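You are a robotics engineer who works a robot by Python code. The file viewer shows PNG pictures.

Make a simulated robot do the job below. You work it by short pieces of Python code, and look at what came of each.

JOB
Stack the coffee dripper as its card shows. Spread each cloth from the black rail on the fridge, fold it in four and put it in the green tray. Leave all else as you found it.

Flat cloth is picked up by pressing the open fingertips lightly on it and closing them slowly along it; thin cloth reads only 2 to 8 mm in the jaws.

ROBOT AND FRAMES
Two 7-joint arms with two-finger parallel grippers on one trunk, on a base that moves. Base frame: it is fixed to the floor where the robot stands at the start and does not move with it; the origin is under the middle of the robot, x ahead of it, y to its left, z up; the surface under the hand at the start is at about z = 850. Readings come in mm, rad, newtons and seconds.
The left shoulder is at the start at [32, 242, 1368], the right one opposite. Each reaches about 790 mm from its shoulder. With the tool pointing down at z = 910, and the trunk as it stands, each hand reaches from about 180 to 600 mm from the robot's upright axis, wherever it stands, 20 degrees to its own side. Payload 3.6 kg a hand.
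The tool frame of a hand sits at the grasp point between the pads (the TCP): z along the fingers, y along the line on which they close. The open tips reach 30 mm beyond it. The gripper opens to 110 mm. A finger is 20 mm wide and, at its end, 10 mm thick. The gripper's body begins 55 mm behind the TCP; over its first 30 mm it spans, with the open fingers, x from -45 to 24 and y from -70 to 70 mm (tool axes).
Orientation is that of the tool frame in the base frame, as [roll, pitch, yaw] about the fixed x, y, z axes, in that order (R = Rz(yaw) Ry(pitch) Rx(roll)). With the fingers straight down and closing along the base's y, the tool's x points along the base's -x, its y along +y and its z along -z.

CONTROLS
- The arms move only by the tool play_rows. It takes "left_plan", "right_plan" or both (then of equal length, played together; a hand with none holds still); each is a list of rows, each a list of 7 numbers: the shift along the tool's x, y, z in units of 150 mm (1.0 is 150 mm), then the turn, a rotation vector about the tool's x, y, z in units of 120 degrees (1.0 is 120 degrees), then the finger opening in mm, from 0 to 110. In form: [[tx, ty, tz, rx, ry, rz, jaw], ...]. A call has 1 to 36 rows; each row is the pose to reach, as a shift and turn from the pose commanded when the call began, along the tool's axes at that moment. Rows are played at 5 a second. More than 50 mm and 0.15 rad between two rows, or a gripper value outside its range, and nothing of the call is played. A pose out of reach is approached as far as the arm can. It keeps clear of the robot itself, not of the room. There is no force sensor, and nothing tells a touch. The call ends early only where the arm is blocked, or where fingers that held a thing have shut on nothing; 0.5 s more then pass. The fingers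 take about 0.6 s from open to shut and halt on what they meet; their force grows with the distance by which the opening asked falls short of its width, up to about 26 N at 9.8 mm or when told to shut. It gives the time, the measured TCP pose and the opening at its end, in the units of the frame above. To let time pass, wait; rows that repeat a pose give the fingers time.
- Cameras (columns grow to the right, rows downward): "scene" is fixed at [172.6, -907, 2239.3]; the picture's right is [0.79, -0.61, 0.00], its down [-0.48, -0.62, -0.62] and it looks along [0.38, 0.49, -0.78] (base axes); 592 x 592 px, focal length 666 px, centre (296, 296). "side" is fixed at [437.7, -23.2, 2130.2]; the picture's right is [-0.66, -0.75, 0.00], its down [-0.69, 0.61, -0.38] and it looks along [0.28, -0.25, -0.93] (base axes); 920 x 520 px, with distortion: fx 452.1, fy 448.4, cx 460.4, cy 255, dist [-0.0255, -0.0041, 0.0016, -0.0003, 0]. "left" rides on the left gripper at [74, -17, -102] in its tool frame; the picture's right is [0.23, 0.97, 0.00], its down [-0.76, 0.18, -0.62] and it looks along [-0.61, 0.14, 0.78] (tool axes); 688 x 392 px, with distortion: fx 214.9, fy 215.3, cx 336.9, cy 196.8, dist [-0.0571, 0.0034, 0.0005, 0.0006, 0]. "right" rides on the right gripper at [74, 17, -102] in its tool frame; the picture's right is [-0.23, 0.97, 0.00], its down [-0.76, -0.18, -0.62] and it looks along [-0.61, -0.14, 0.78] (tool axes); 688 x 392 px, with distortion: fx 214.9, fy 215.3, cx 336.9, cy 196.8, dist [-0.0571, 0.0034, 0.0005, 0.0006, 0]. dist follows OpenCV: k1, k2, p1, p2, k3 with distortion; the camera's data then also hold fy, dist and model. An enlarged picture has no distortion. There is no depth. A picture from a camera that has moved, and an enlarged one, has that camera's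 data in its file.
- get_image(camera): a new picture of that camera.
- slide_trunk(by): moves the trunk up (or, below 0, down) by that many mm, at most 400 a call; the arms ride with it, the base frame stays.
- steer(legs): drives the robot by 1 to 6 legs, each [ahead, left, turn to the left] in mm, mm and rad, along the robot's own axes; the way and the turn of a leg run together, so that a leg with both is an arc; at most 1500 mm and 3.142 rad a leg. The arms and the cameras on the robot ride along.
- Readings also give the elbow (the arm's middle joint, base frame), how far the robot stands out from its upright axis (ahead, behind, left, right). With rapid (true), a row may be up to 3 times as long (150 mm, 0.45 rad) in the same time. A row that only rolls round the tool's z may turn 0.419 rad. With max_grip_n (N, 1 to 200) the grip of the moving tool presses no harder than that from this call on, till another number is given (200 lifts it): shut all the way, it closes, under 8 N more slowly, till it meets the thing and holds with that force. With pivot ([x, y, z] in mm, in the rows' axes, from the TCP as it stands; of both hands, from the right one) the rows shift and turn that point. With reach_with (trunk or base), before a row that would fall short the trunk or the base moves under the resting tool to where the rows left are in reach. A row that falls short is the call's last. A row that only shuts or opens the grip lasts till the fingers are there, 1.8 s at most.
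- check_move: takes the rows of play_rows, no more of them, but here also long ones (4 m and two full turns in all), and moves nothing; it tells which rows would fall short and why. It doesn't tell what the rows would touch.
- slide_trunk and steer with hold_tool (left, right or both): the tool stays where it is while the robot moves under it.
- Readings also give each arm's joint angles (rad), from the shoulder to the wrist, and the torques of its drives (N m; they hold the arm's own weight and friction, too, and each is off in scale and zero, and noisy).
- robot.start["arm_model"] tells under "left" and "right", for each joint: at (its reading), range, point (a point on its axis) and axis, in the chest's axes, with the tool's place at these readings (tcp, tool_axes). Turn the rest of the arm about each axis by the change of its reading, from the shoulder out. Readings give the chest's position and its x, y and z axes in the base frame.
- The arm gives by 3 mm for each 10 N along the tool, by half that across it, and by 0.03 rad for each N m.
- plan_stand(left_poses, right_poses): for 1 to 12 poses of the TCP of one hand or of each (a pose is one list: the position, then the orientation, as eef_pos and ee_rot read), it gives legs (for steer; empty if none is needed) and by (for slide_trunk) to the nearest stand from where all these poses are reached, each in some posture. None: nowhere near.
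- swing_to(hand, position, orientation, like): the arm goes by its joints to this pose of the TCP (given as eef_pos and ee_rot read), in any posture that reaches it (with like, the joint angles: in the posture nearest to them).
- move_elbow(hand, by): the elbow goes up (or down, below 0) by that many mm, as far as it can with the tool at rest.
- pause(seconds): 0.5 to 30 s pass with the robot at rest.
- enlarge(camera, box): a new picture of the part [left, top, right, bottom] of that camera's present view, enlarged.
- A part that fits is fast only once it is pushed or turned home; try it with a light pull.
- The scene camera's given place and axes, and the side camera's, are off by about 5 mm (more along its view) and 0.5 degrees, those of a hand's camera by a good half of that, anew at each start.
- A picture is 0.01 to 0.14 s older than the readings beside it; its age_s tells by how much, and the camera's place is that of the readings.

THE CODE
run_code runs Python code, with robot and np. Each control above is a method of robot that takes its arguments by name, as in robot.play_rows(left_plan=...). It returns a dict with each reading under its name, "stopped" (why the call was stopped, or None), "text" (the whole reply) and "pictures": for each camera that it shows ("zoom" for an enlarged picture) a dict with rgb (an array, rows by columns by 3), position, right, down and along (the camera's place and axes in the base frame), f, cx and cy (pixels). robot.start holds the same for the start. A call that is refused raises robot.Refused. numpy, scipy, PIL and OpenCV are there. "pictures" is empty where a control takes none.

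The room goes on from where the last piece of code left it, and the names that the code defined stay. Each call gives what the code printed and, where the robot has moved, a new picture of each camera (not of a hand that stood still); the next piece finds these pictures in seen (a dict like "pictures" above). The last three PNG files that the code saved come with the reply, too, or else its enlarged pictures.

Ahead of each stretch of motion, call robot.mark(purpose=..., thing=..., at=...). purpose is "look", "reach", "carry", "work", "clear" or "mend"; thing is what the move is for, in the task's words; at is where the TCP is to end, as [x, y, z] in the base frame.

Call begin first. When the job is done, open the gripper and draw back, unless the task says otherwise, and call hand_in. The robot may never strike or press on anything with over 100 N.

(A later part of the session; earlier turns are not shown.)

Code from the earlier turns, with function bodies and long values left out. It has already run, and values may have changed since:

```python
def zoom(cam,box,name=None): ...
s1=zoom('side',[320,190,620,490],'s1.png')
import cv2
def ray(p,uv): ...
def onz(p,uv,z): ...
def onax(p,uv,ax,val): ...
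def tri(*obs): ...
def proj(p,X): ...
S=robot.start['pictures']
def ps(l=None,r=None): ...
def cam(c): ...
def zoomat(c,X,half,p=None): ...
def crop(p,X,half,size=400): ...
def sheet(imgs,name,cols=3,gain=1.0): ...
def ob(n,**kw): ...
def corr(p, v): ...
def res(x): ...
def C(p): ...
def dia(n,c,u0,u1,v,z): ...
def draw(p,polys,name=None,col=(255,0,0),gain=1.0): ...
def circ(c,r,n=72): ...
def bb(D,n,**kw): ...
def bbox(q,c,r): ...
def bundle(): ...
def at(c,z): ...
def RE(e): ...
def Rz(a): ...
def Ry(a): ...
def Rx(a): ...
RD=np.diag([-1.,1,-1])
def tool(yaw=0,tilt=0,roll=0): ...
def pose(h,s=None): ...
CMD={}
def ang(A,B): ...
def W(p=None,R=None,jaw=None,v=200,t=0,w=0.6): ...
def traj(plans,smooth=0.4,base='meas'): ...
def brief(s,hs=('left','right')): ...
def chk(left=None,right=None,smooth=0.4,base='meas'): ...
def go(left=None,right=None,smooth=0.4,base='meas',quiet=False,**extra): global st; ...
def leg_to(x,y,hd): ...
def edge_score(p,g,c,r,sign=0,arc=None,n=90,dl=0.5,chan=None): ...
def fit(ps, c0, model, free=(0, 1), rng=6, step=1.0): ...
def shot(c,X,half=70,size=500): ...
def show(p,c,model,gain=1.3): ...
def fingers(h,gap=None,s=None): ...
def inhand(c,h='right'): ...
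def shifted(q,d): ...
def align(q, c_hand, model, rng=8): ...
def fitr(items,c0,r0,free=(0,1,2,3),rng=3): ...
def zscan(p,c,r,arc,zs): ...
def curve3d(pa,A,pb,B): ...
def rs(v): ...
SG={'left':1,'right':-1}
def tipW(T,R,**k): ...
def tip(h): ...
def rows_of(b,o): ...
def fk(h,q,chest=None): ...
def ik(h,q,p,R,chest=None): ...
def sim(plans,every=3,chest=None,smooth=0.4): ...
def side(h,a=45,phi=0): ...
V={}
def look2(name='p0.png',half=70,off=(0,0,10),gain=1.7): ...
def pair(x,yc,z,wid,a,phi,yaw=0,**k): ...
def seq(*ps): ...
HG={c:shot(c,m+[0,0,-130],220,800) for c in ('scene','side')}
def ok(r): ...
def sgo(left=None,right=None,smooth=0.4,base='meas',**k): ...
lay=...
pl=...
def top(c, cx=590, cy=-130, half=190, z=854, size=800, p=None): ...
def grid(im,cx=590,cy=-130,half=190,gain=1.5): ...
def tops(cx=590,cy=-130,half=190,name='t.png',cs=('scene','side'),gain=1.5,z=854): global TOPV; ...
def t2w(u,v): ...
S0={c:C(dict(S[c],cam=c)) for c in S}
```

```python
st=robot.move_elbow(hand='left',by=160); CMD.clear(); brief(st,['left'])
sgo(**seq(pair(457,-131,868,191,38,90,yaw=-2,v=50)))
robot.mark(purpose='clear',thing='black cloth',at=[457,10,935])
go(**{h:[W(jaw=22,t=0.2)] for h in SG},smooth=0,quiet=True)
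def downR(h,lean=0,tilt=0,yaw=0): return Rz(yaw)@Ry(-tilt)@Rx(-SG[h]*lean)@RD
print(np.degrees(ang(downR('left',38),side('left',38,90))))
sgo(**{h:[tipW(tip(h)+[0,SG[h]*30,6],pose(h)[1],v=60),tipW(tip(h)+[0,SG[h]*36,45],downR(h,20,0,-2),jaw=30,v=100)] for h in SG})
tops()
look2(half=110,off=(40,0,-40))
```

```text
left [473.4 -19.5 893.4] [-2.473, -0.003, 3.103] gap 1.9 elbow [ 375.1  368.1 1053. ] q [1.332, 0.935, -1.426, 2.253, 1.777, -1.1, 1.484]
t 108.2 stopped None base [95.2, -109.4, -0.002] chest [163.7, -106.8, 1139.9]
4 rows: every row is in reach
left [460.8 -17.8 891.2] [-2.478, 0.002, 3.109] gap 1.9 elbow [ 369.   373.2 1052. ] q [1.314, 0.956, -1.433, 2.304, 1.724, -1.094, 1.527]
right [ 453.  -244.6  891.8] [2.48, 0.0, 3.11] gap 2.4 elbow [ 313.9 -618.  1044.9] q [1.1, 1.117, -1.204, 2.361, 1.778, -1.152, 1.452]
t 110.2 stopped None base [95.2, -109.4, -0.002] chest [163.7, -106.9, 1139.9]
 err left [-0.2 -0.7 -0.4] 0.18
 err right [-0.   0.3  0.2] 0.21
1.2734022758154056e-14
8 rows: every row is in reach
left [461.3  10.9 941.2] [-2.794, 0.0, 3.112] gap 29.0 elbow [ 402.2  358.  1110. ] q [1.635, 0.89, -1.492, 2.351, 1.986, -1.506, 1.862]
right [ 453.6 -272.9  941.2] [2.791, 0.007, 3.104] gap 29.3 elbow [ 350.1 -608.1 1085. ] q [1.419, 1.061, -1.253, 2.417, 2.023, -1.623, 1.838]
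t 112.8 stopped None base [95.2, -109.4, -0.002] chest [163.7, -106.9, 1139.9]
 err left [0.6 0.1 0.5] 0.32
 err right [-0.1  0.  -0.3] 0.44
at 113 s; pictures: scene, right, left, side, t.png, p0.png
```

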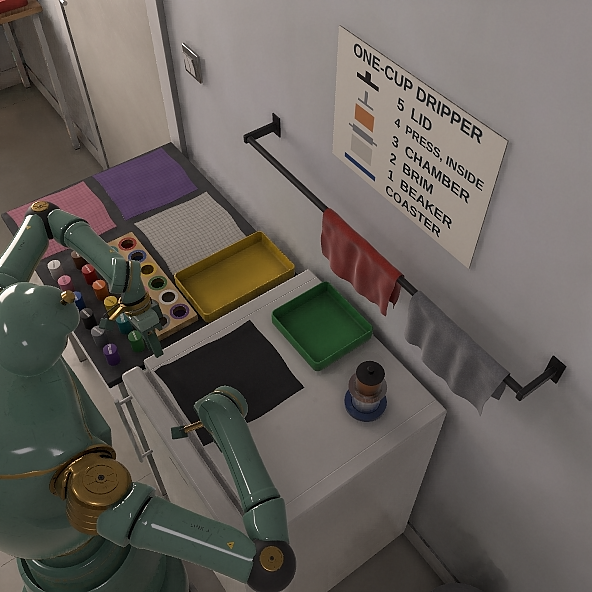

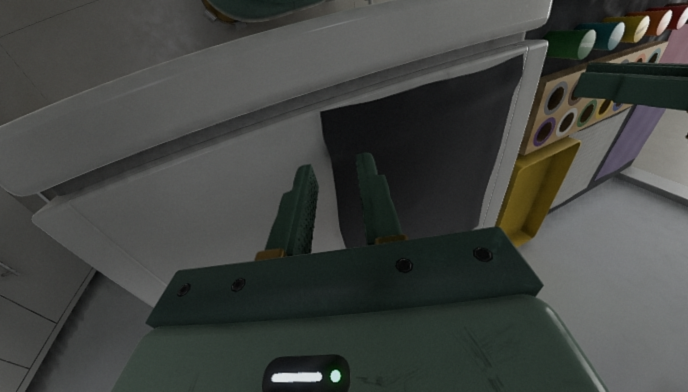

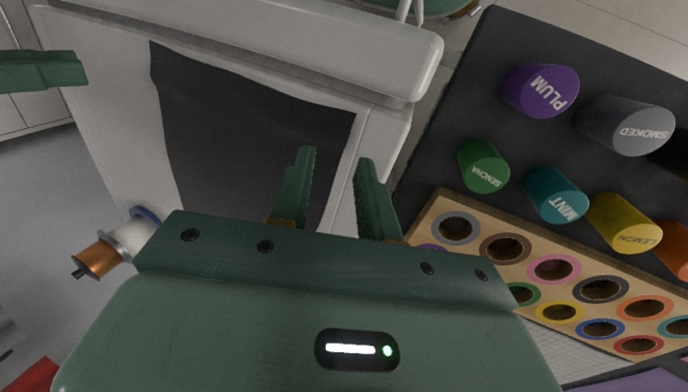

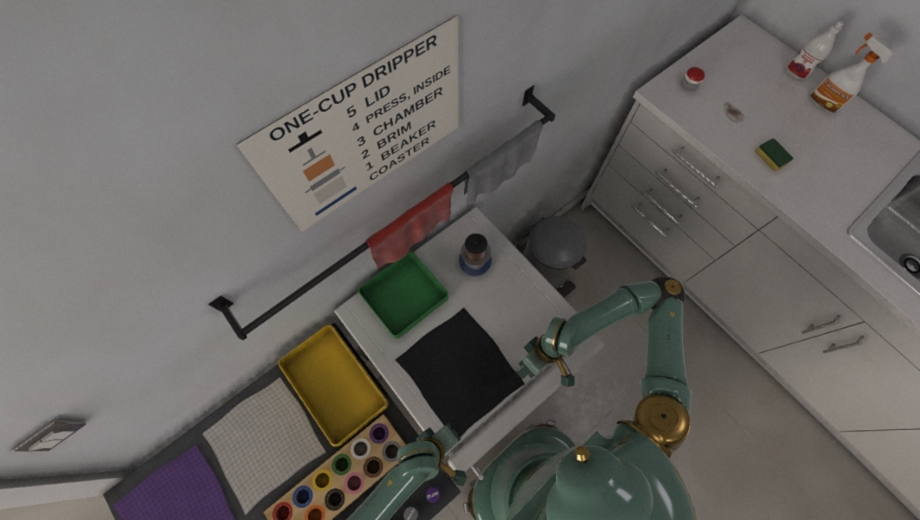

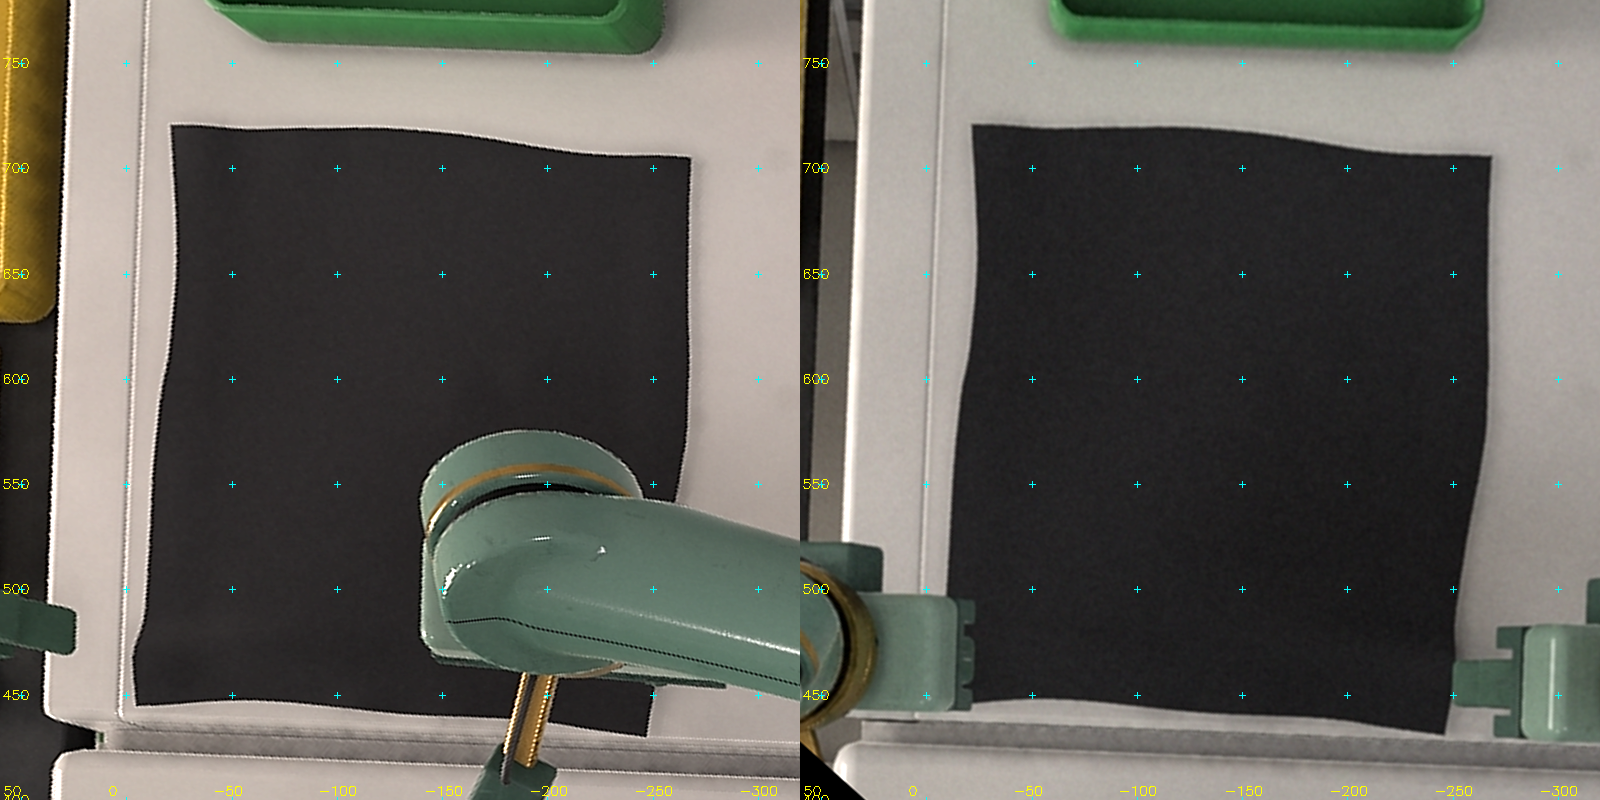

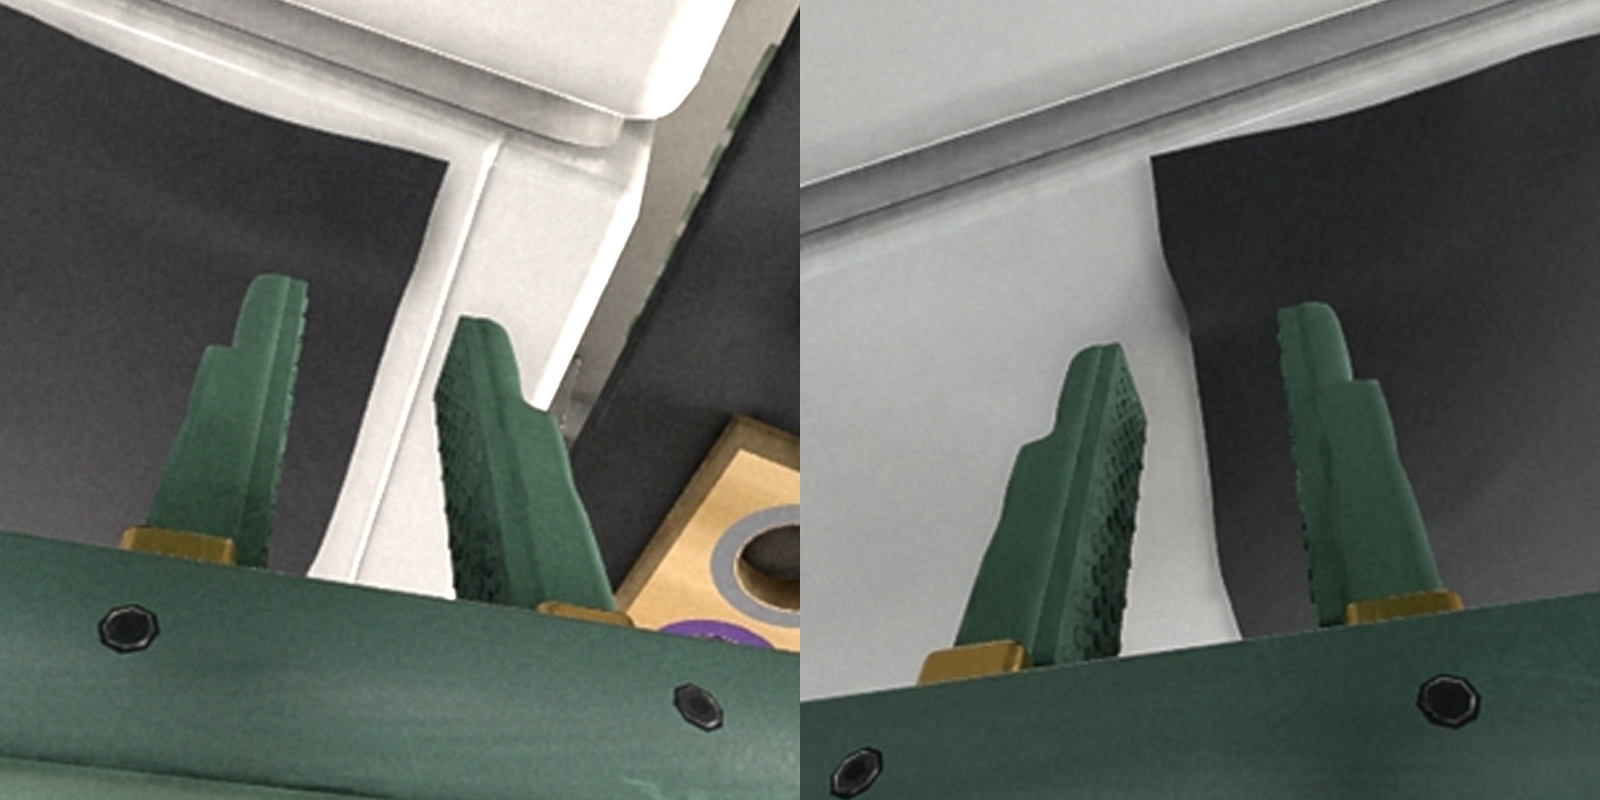

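```python
for h,uv in (('left',(448,161)),('right',(352,156))):
    print(h,[onz(V[h],uv,z) for z in (851,854)])
print('fixed',t2w(136,705),t2w(646,736),t2w(171,125),t2w(691,157))
print('R from left cam',onz(C(dict(seen['left'],cam='left')),(150,41),853),'L from right cam',onz(C(dict(seen['right'],cam='right')),(523,55),853))
def xR(h,yaw=0,tilt=0): return Rz(yaw)@Ry(-tilt)@Rz(-SG[h]*90)@RD
print(xR('left'),xR('right'))
N0={'left':np.array([445,-5.]),'right':np.array([431,-252.])}
pl={h:[tipW(np.r_[N0[h]+[23,-SG[h]*14],875],xR(h,-3.7),jaw=36),tipW(np.r_[N0[h]+[23,-SG[h]*14],852],xR(h,-3.7)),tipW(np.r_[N0[h]+[130,-SG[h]*14-8],950],xR(h,-3.7)),tipW(np.r_[N0[h]+[255,-SG[h]*14-17],865],xR(h,-3.7,-10))] for h in SG}
chk(**pl); sim(pl,4)
```

```text
left [array([441.3,  -5.9, 851. ]), array([440.5,  -5.4, 854. ])]
right [array([ 430.5, -249.5,  851. ]), array([ 429.6, -250.1,  854. ])]
fixed [445.1  -4.6] [ 430.4 -246.8] [720.6 -21.2] [ 705.4 -268.2]
R from left cam [ 427.8 -243.4  853. ] L from right cam [447.1 -10.5 853. ]
[[-0.  1.  0.]
 [ 1.  0.  0.]
 [ 0.  0. -1.]] [[-0. -1.  0.]
 [-1.  0.  0.]
 [ 0.  0. -1.]]
24 rows: every row is in reach
l 0 [461.  10. 941.] q 1.63 0.88 -1.49 2.34 1.99 -1.51 1.83 el [ 403.  357. 1110.] wr [ 464.   74. 1119.] 
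l 4 [463.   2. 931.] q 1.62 0.78 -1.50 2.27 2.06 -1.64 1.47 el [ 423.  334. 1105.] wr [ 476.   50. 1114.] 
l 8 [465.  -6. 920.] q 1.61 0.68 -1.51 2.22 2.09 -1.78 1.13 el [ 443.  307. 1099.] wr [ 480.   20. 1108.] 
l 12 [467. -15. 910.] q 1.60 0.58 -1.53 2.20 2.08 -1.92 0.80 el [ 457.  281. 1092.] wr [ 474.   -8. 1100.] 
l 16 [515. -23. 925.] q 1.63 0.52 -1.49 2.02 2.13 -2.01 0.53 el [ 467.  262. 1099.] wr [ 515.  -23. 1115.] 
l 20 [639. -32. 938.] q 1.64 0.31 -1.41 1.37 2.23 -2.12 0.15 el [ 488.  202. 1103.] wr [ 655.  -33. 1127.] 
l 23 [705. -36. 895.] q 1.59 0.03 -1.35 0.70 2.12 -2.13 -0.24 el [ 492.  115. 1088.] wr [ 738.  -39. 1082.] 
r 0 [ 454. -272.  941.] q 1.42 1.05 -1.26 2.41 2.03 -1.63 1.81 el [ 352. -606. 1084.] wr [ 451. -337. 1119.] 
r 4 [ 454. -263.  931.] q 1.43 0.95 -1.28 2.36 2.08 -1.77 1.51 el [ 378. -586. 1076.] wr [ 462. -311. 1114.] 
r 8 [ 454. -253.  920.] q 1.44 0.83 -1.32 2.32 2.12 -1.93 1.22 el [ 403. -560. 1069.] wr [ 466. -281. 1108.] 
r 12 [ 454. -243.  910.] q 1.44 0.72 -1.36 2.31 2.12 -2.08 0.94 el [ 422. -535. 1061.] wr [ 460. -250. 1100.] 
r 16 [ 501. -242.  925.] q 1.48 0.67 -1.33 2.15 2.18 -2.17 0.69 el [ 436. -520. 1070.] wr [ 501. -242. 1115.] 
r 20 [ 625. -251.  938.] q 1.52 0.50 -1.24 1.55 2.26 -2.28 0.33 el [ 463. -474. 1076.] wr [ 642. -252. 1127.] 
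r 23 [ 691. -255.  895.] q 1.47 0.28 -1.16 1.02 2.11 -2.30 0.00 el [ 479. -410. 1059.] wr [ 724. -257. 1082.]
at 113 s; pictures: scene, side
```

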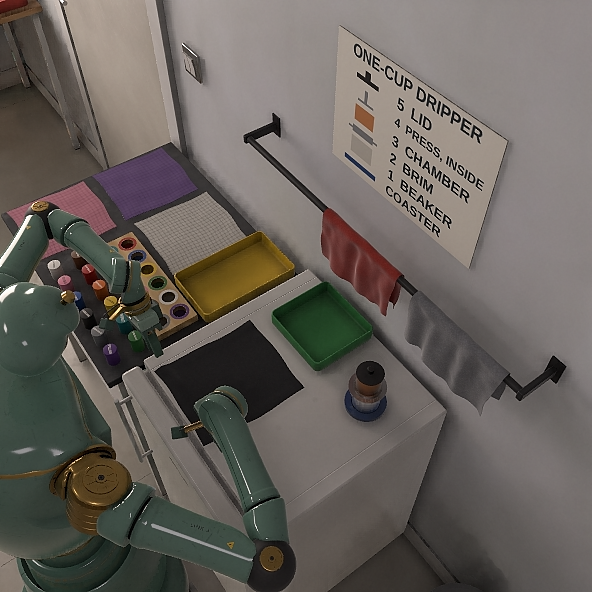

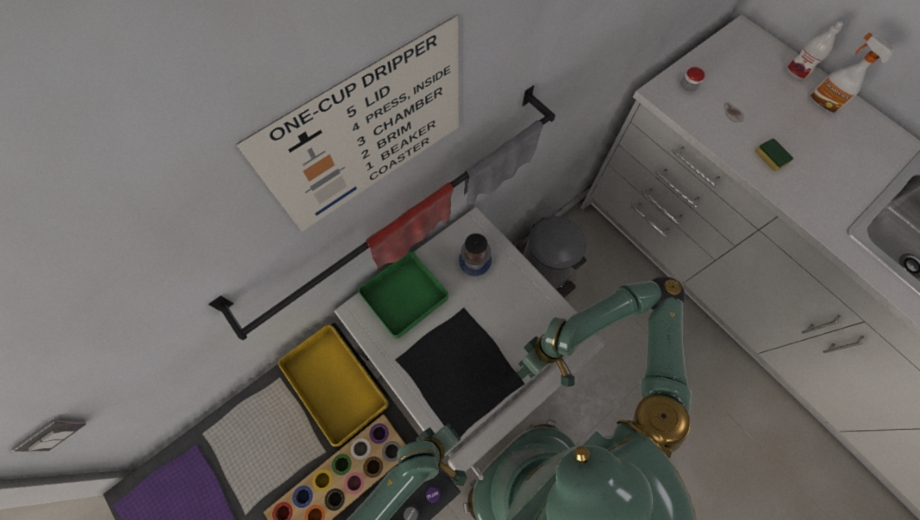

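```python
PN={'left':np.array([465,-20.]),'right':np.array([456,-238.])}
robot.mark(purpose='reach',thing='black cloth (near corners)',at=[465,-20,882])
sgo(**{h:[tipW(np.r_[PN[h],872],xR(h,-3.7),jaw=36,w=0.7),tipW(np.r_[PN[h],852.5],xR(h,-3.7),v=30)] for h in SG})
print(tip('left'),tip('right'))
look2(half=50,off=(0,0,0))
```

```text
17 rows: every row is in reach
left [464.5 -20.5 883.2] [-3.14, -0.002, 1.503] gap 35.0 elbow [ 460.6  268.9 1076. ] q [1.555, 0.538, -1.578, 2.192, 1.984, -1.93, 0.644]
right [ 455.6 -237.9  882.5] [3.138, 0.0, -1.632] gap 35.3 elbow [ 423.9 -523.9 1041.1] q [1.374, 0.682, -1.395, 2.29, 2.019, -2.114, 0.775]
t 116.5 stopped None base [95.2, -109.4, -0.002] chest [163.8, -107.0, 1139.2]
 err left [-0.5 -0.5  0.7] 0.24
 err right [-0.4  0.1  0. ] 0.28
[464.5 -20.4 853.2] [ 455.5 -237.9  852.5]
at 117 s; pictures: scene, right, left, side, p0.png
```

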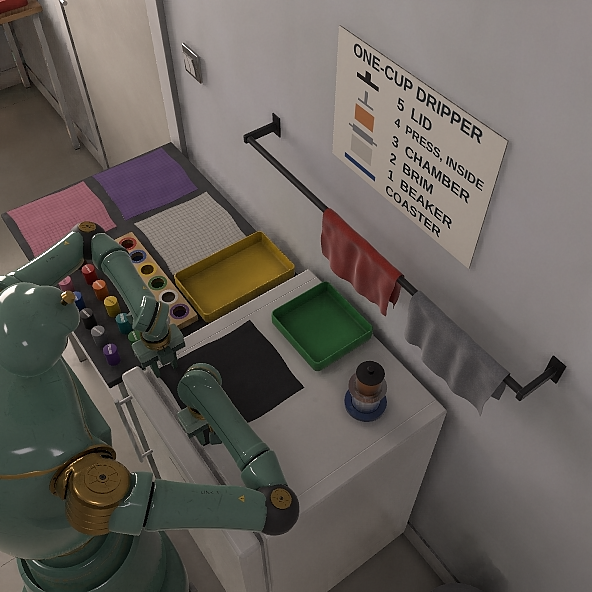

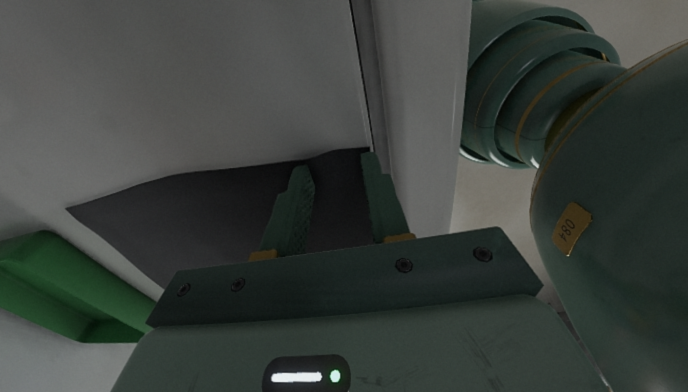

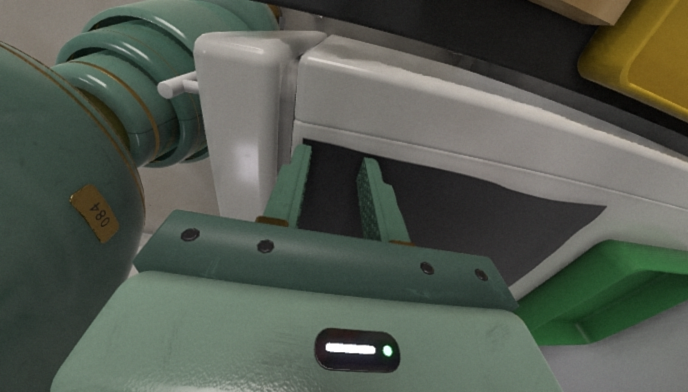

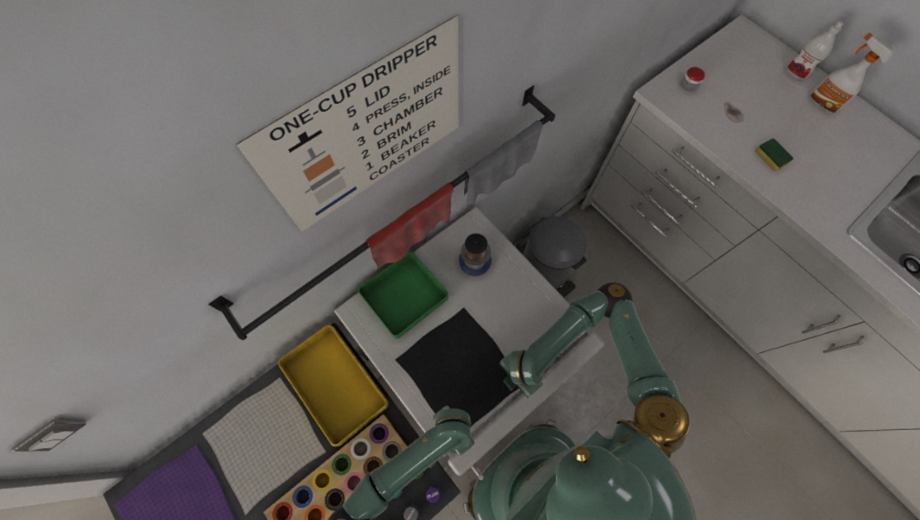

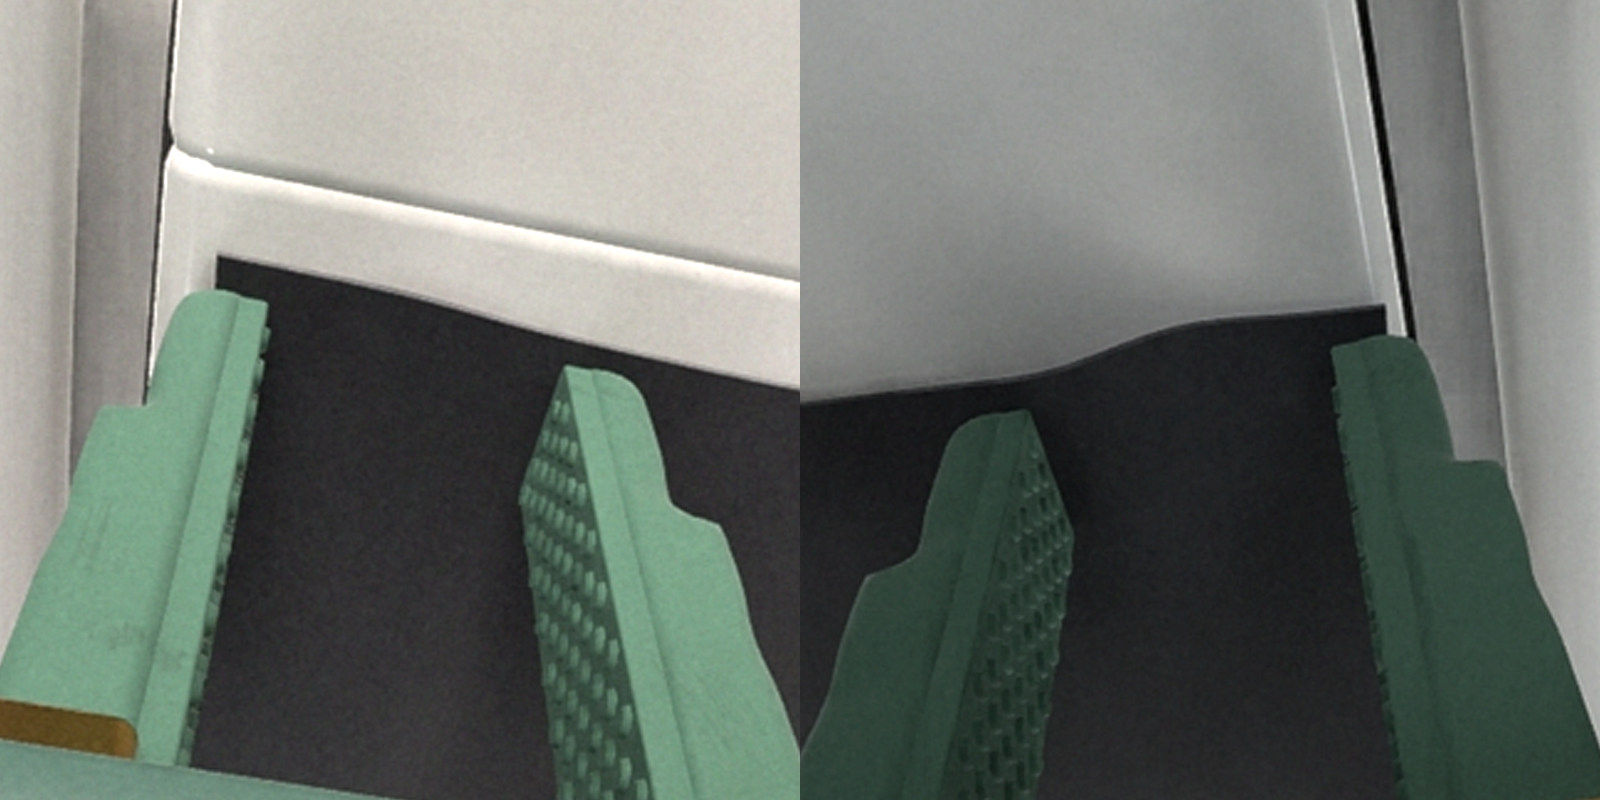

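```python
go(**{h:[W(CMD[h][0]-[0,0,2.5],v=15)] for h in SG},smooth=0,base='cmd')
print(tip('left'),tip('right'),st['left_joint torques'],st['right_joint torques'])
```

```text
left [464.6 -20.5 883. ] [3.142, 0.0, 1.503] gap 34.8 elbow [ 460.6  268.9 1076. ] q [1.553, 0.538, -1.578, 2.192, 1.981, -1.929, 0.642]
right [ 455.  -238.   880.3] [3.14, 0.0, -1.634] gap 35.3 elbow [ 423.  -524.1 1039. ] q [1.367, 0.684, -1.396, 2.29, 2.009, -2.112, 0.771]
t 117.1 stopped None base [95.2, -109.4, -0.002] chest [163.4, -107.0, 1139.3]
 err left [-0.4 -0.5  3. ] 0.19
 err right [-1.   0.   0.3] 0.12
[464.6 -20.5 853. ] [ 455.  -238.   850.3] [9.54, 0.18, 2.67, 1.31, -0.51, 0.05, -0.09] [12.41, -0.31, 5.74, 1.71, 0.13, 0.0, -0.02]
at 117 s; pictures: scene, side
```

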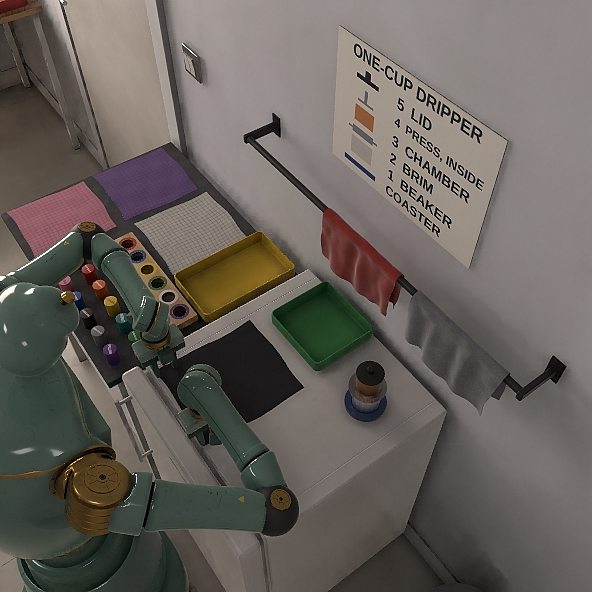

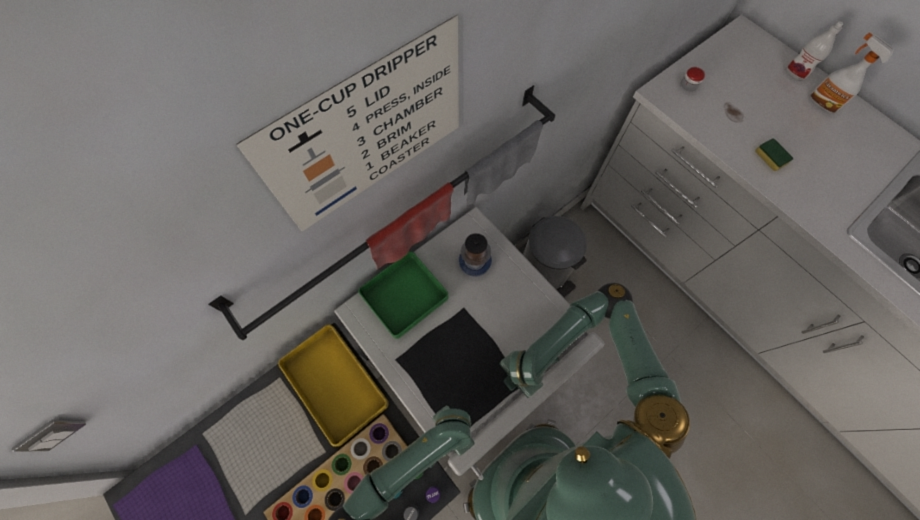

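```python
go(left=[W(CMD['left'][0]+[0,0,1.5],v=15)],right=[W(CMD['right'][0]-[0,0,2.2],v=15)],smooth=0,base='cmd')
print(tip('left'),tip('right'),st['left_joint torques'],st['right_joint torques'])
```

```text
left [464.5 -20.5 883.1] [3.142, -0.002, 1.503] gap 35.0 elbow [ 460.6  268.9 1076. ] q [1.553, 0.538, -1.578, 2.192, 1.981, -1.929, 0.642]
right [ 455.  -238.   879.8] [-3.141, 0.002, -1.634] gap 35.3 elbow [ 423.  -524.1 1039. ] q [1.365, 0.684, -1.396, 2.29, 2.005, -2.11, 0.771]
t 117.5 stopped None base [95.2, -109.4, -0.002] chest [163.3, -106.8, 1139.4]
 err left [-0.5 -0.5  1.6] 0.22
 err right [-1.  0.  2.] 0.14
[464.5 -20.4 853.1] [ 455.  -237.9  849.8] [10.35, 0.09, 3.27, 1.43, -0.43, 0.1, -0.09] [9.94, 0.61, 4.43, 1.54, -0.08, 0.11, -0.09]
at 118 s; pictures: scene, side
```

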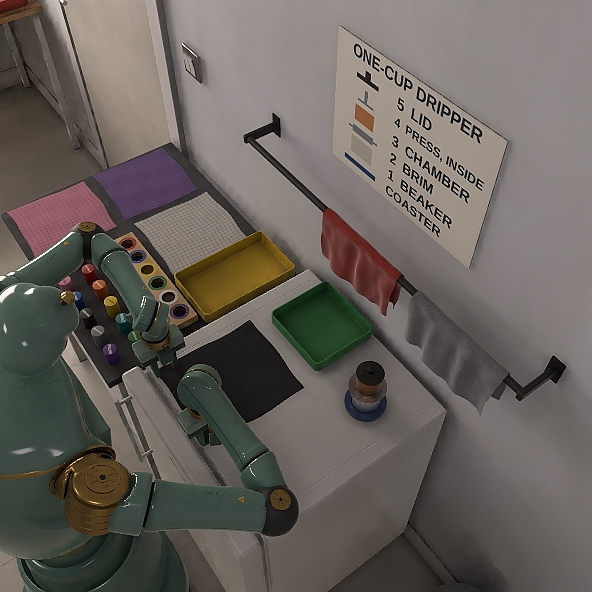

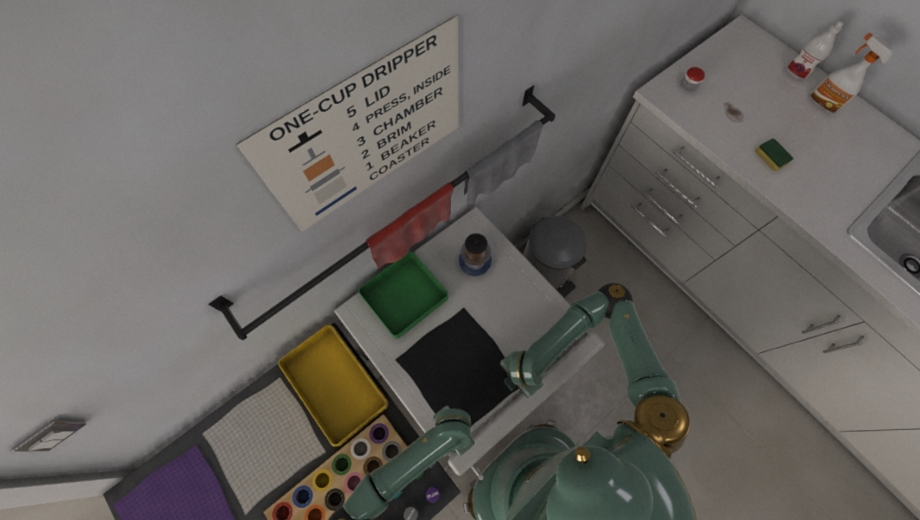

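```python
robot.mark(purpose='work',thing='black cloth (first fold)',at=[705,-36,895])
ux=Rz(-3.7)@np.array([1,0,0.])
go(**{h:[W(CMD[h][0]+16*ux+[0,0,0.3],jaw=0,t=1.6)] for h in SG},smooth=0,base='cmd')
look2(half=50,off=(0,0,0))
tops()
```

```text
left [479.6 -21.7 883.4] [3.138, 0.004, 1.499] gap 2.4 elbow [ 461.   268.1 1075. ] q [1.55, 0.536, -1.562, 2.142, 1.979, -1.925, 0.586]
right [ 470.3 -238.7  879.7] [3.135, 0.003, -1.632] gap 2.4 elbow [ 423.1 -523.  1035.9] q [1.349, 0.677, -1.363, 2.236, 2.018, -2.124, 0.723]
t 119.5 stopped None base [95.2, -109.4, -0.002] chest [163.4, -106.8, 1139.4]
 err left [-1.4 -0.7  1.6] 0.52
 err right [-1.7  0.3  1.6] 0.46
at 120 s; pictures: scene, right, left, side, p0.png, t.png
```

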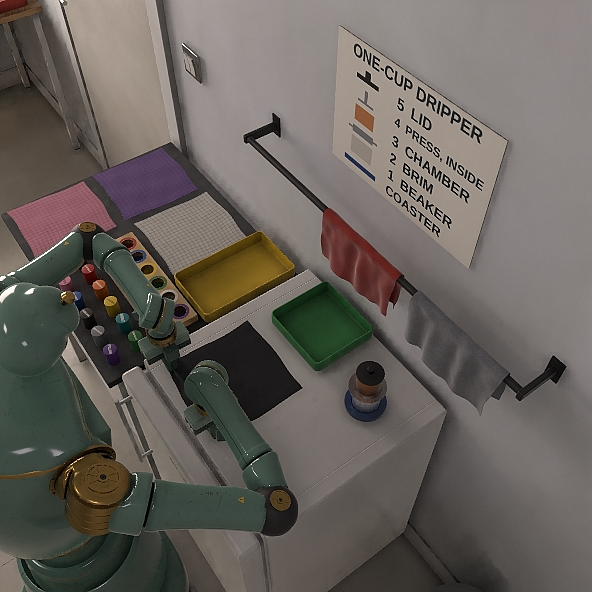

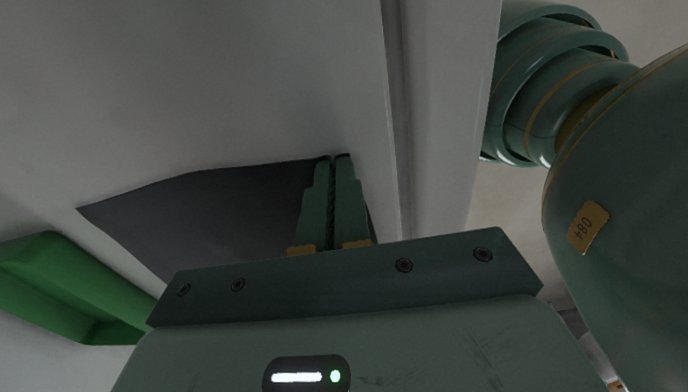

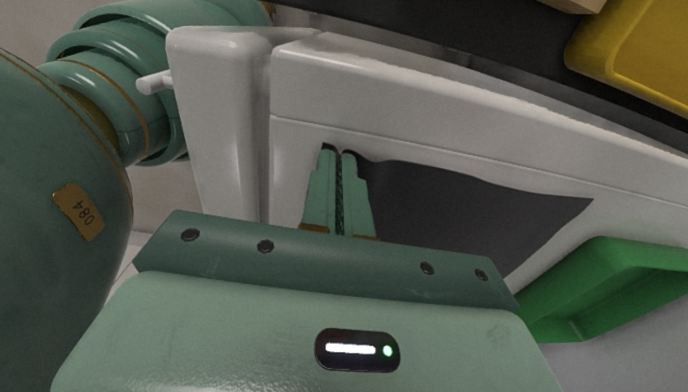

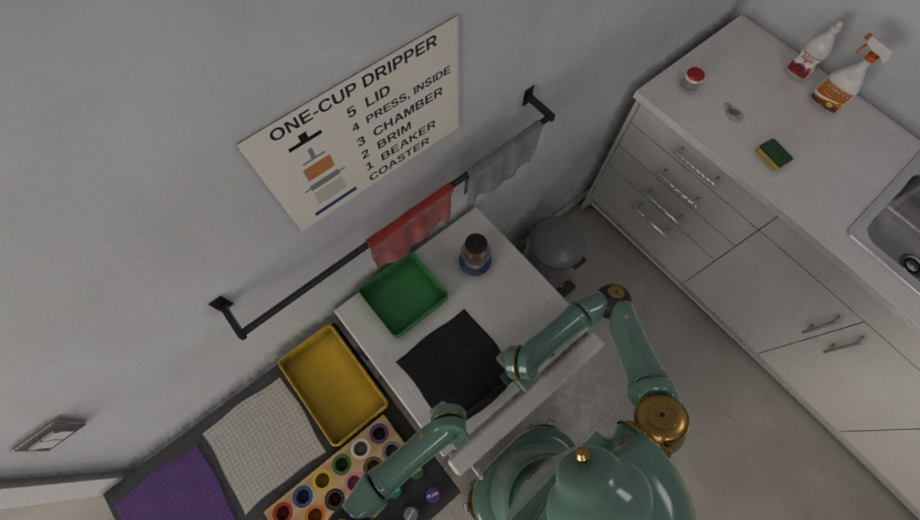

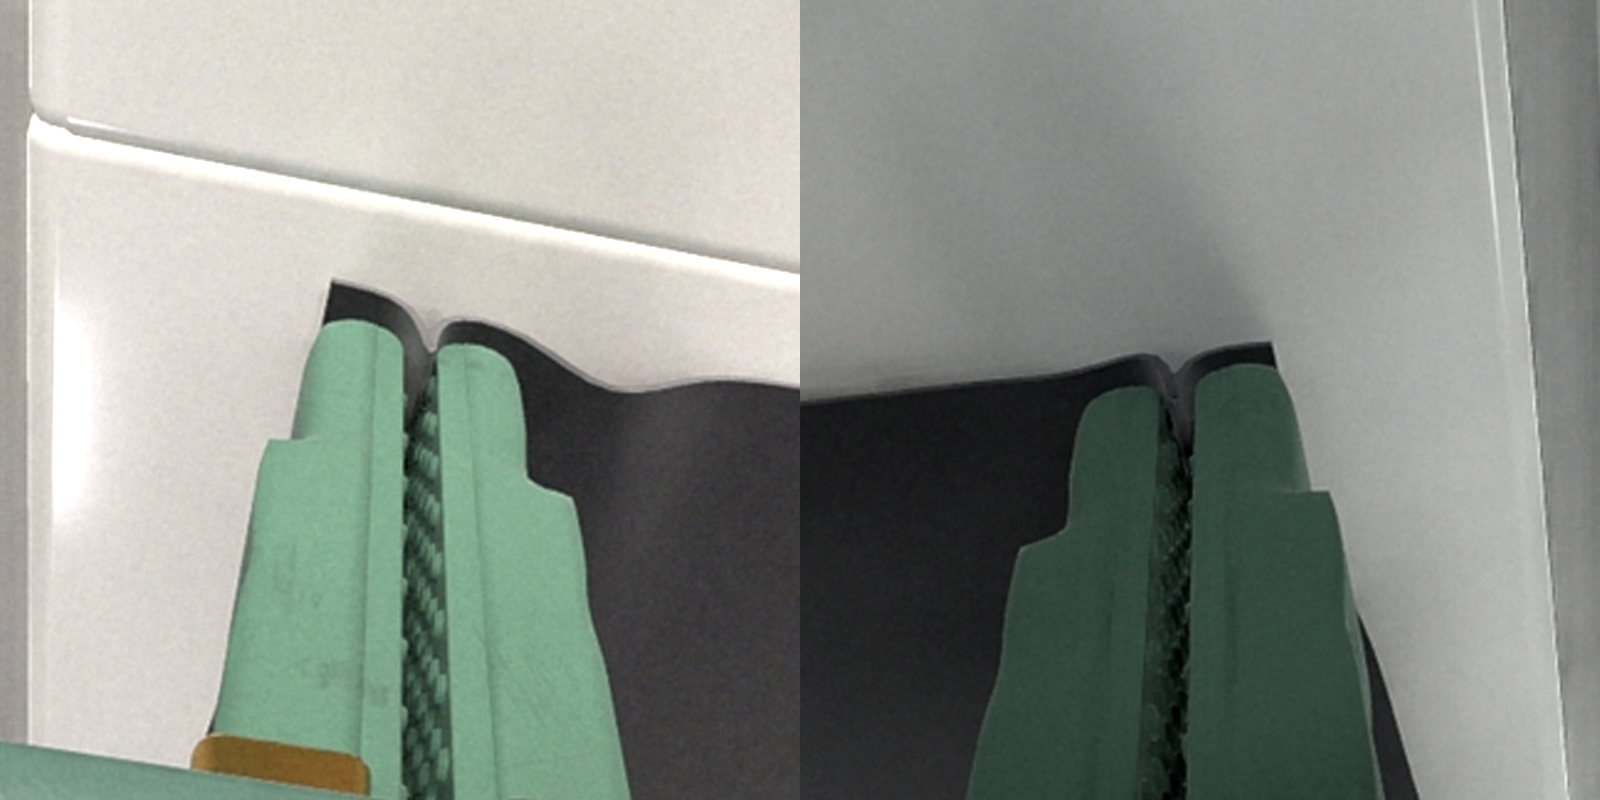

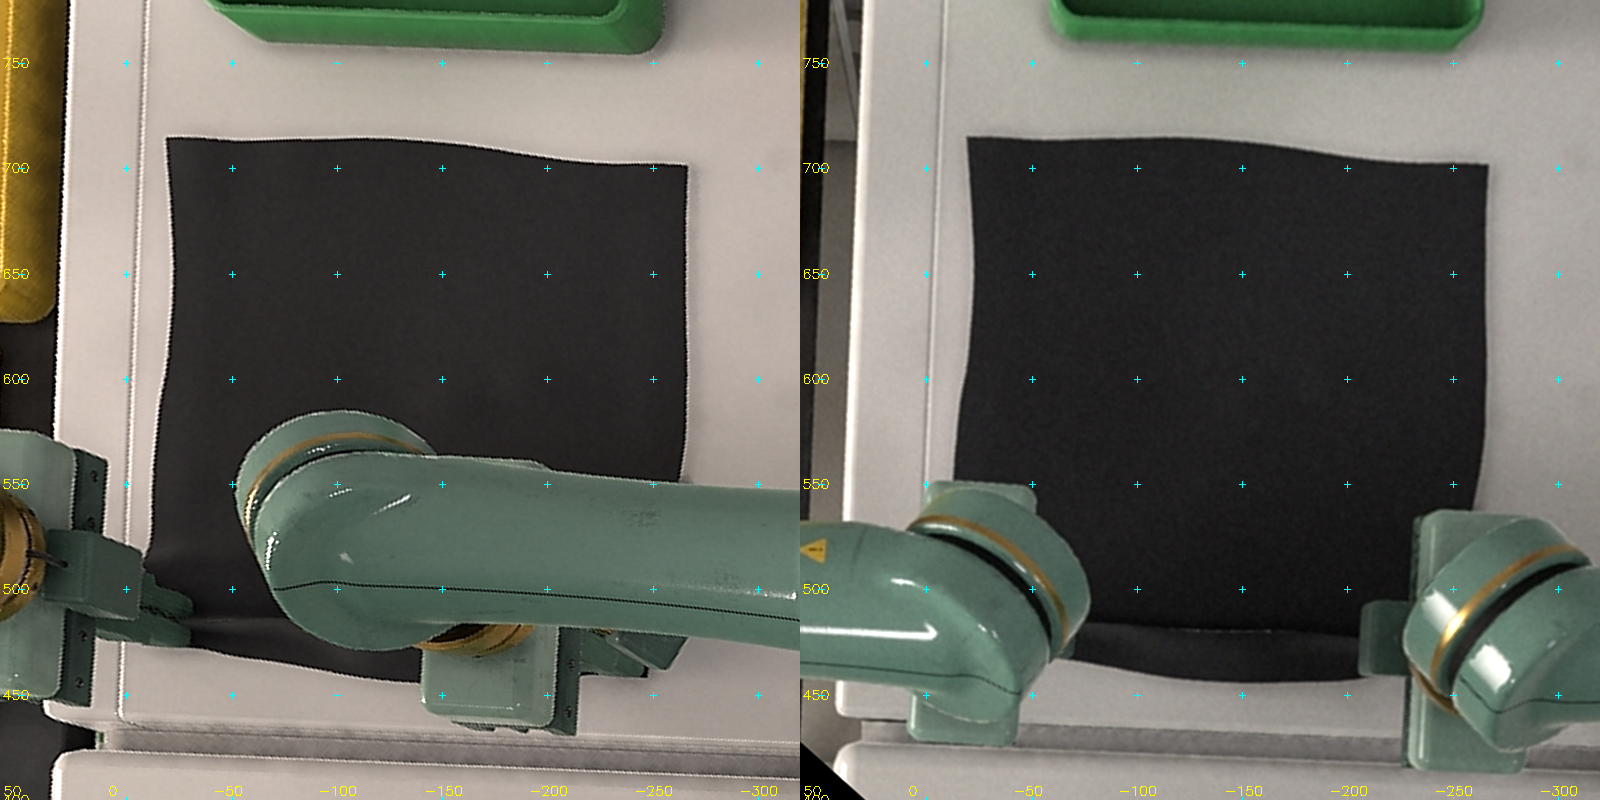

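```python
ZT={'left':853.1,'right':849.8}
def arc(A,B,pts,Rs=None,v=110):
    out={}
    for h in A:
        out[h]=[tipW(np.r_[A[h][:2]+(B[h][:2]-A[h][:2])*k,ZT[h]+dz],Rs(h,k),v=v if i<len(pts)-1 else v*0.7) for i,(k,dz) in enumerate(pts)]
    return out
A={h:tip(h) for h in SG}; B={'left':np.array([670,-37.]),'right':np.array([659,-255.])}
sgo(**arc(A,B,[(0.03,15),(0.2,52),(0.48,78),(0.75,58),(0.93,26)],lambda h,k:xR(h,-3.5,-12*k)),base='cmd')
look2(half=90,off=(0,0,-15))
tops()
```

```text
14 rows: every row is in reach
left [662.2 -37.2 907.8] [-2.948, 0.005, 1.504] gap 2.4 elbow [ 492.9  166.1 1094. ] q [1.623, 0.195, -1.447, 1.087, 2.281, -2.128, -0.009]
right [ 651.3 -253.3  904.7] [2.95, -0.002, -1.629] gap 2.4 elbow [ 472.2 -446.9 1065. ] q [1.497, 0.405, -1.258, 1.292, 2.26, -2.286, 0.173]
t 122.7 stopped None base [95.2, -109.4, -0.002] chest [164.6, -106.9, 1138.7]
 err left [-0.3 -0.9 -0.7] 0.44
 err right [-0.3  0.9 -0.5] 0.27
at 123 s; pictures: scene, right, left, side, p0.png, t.png
```

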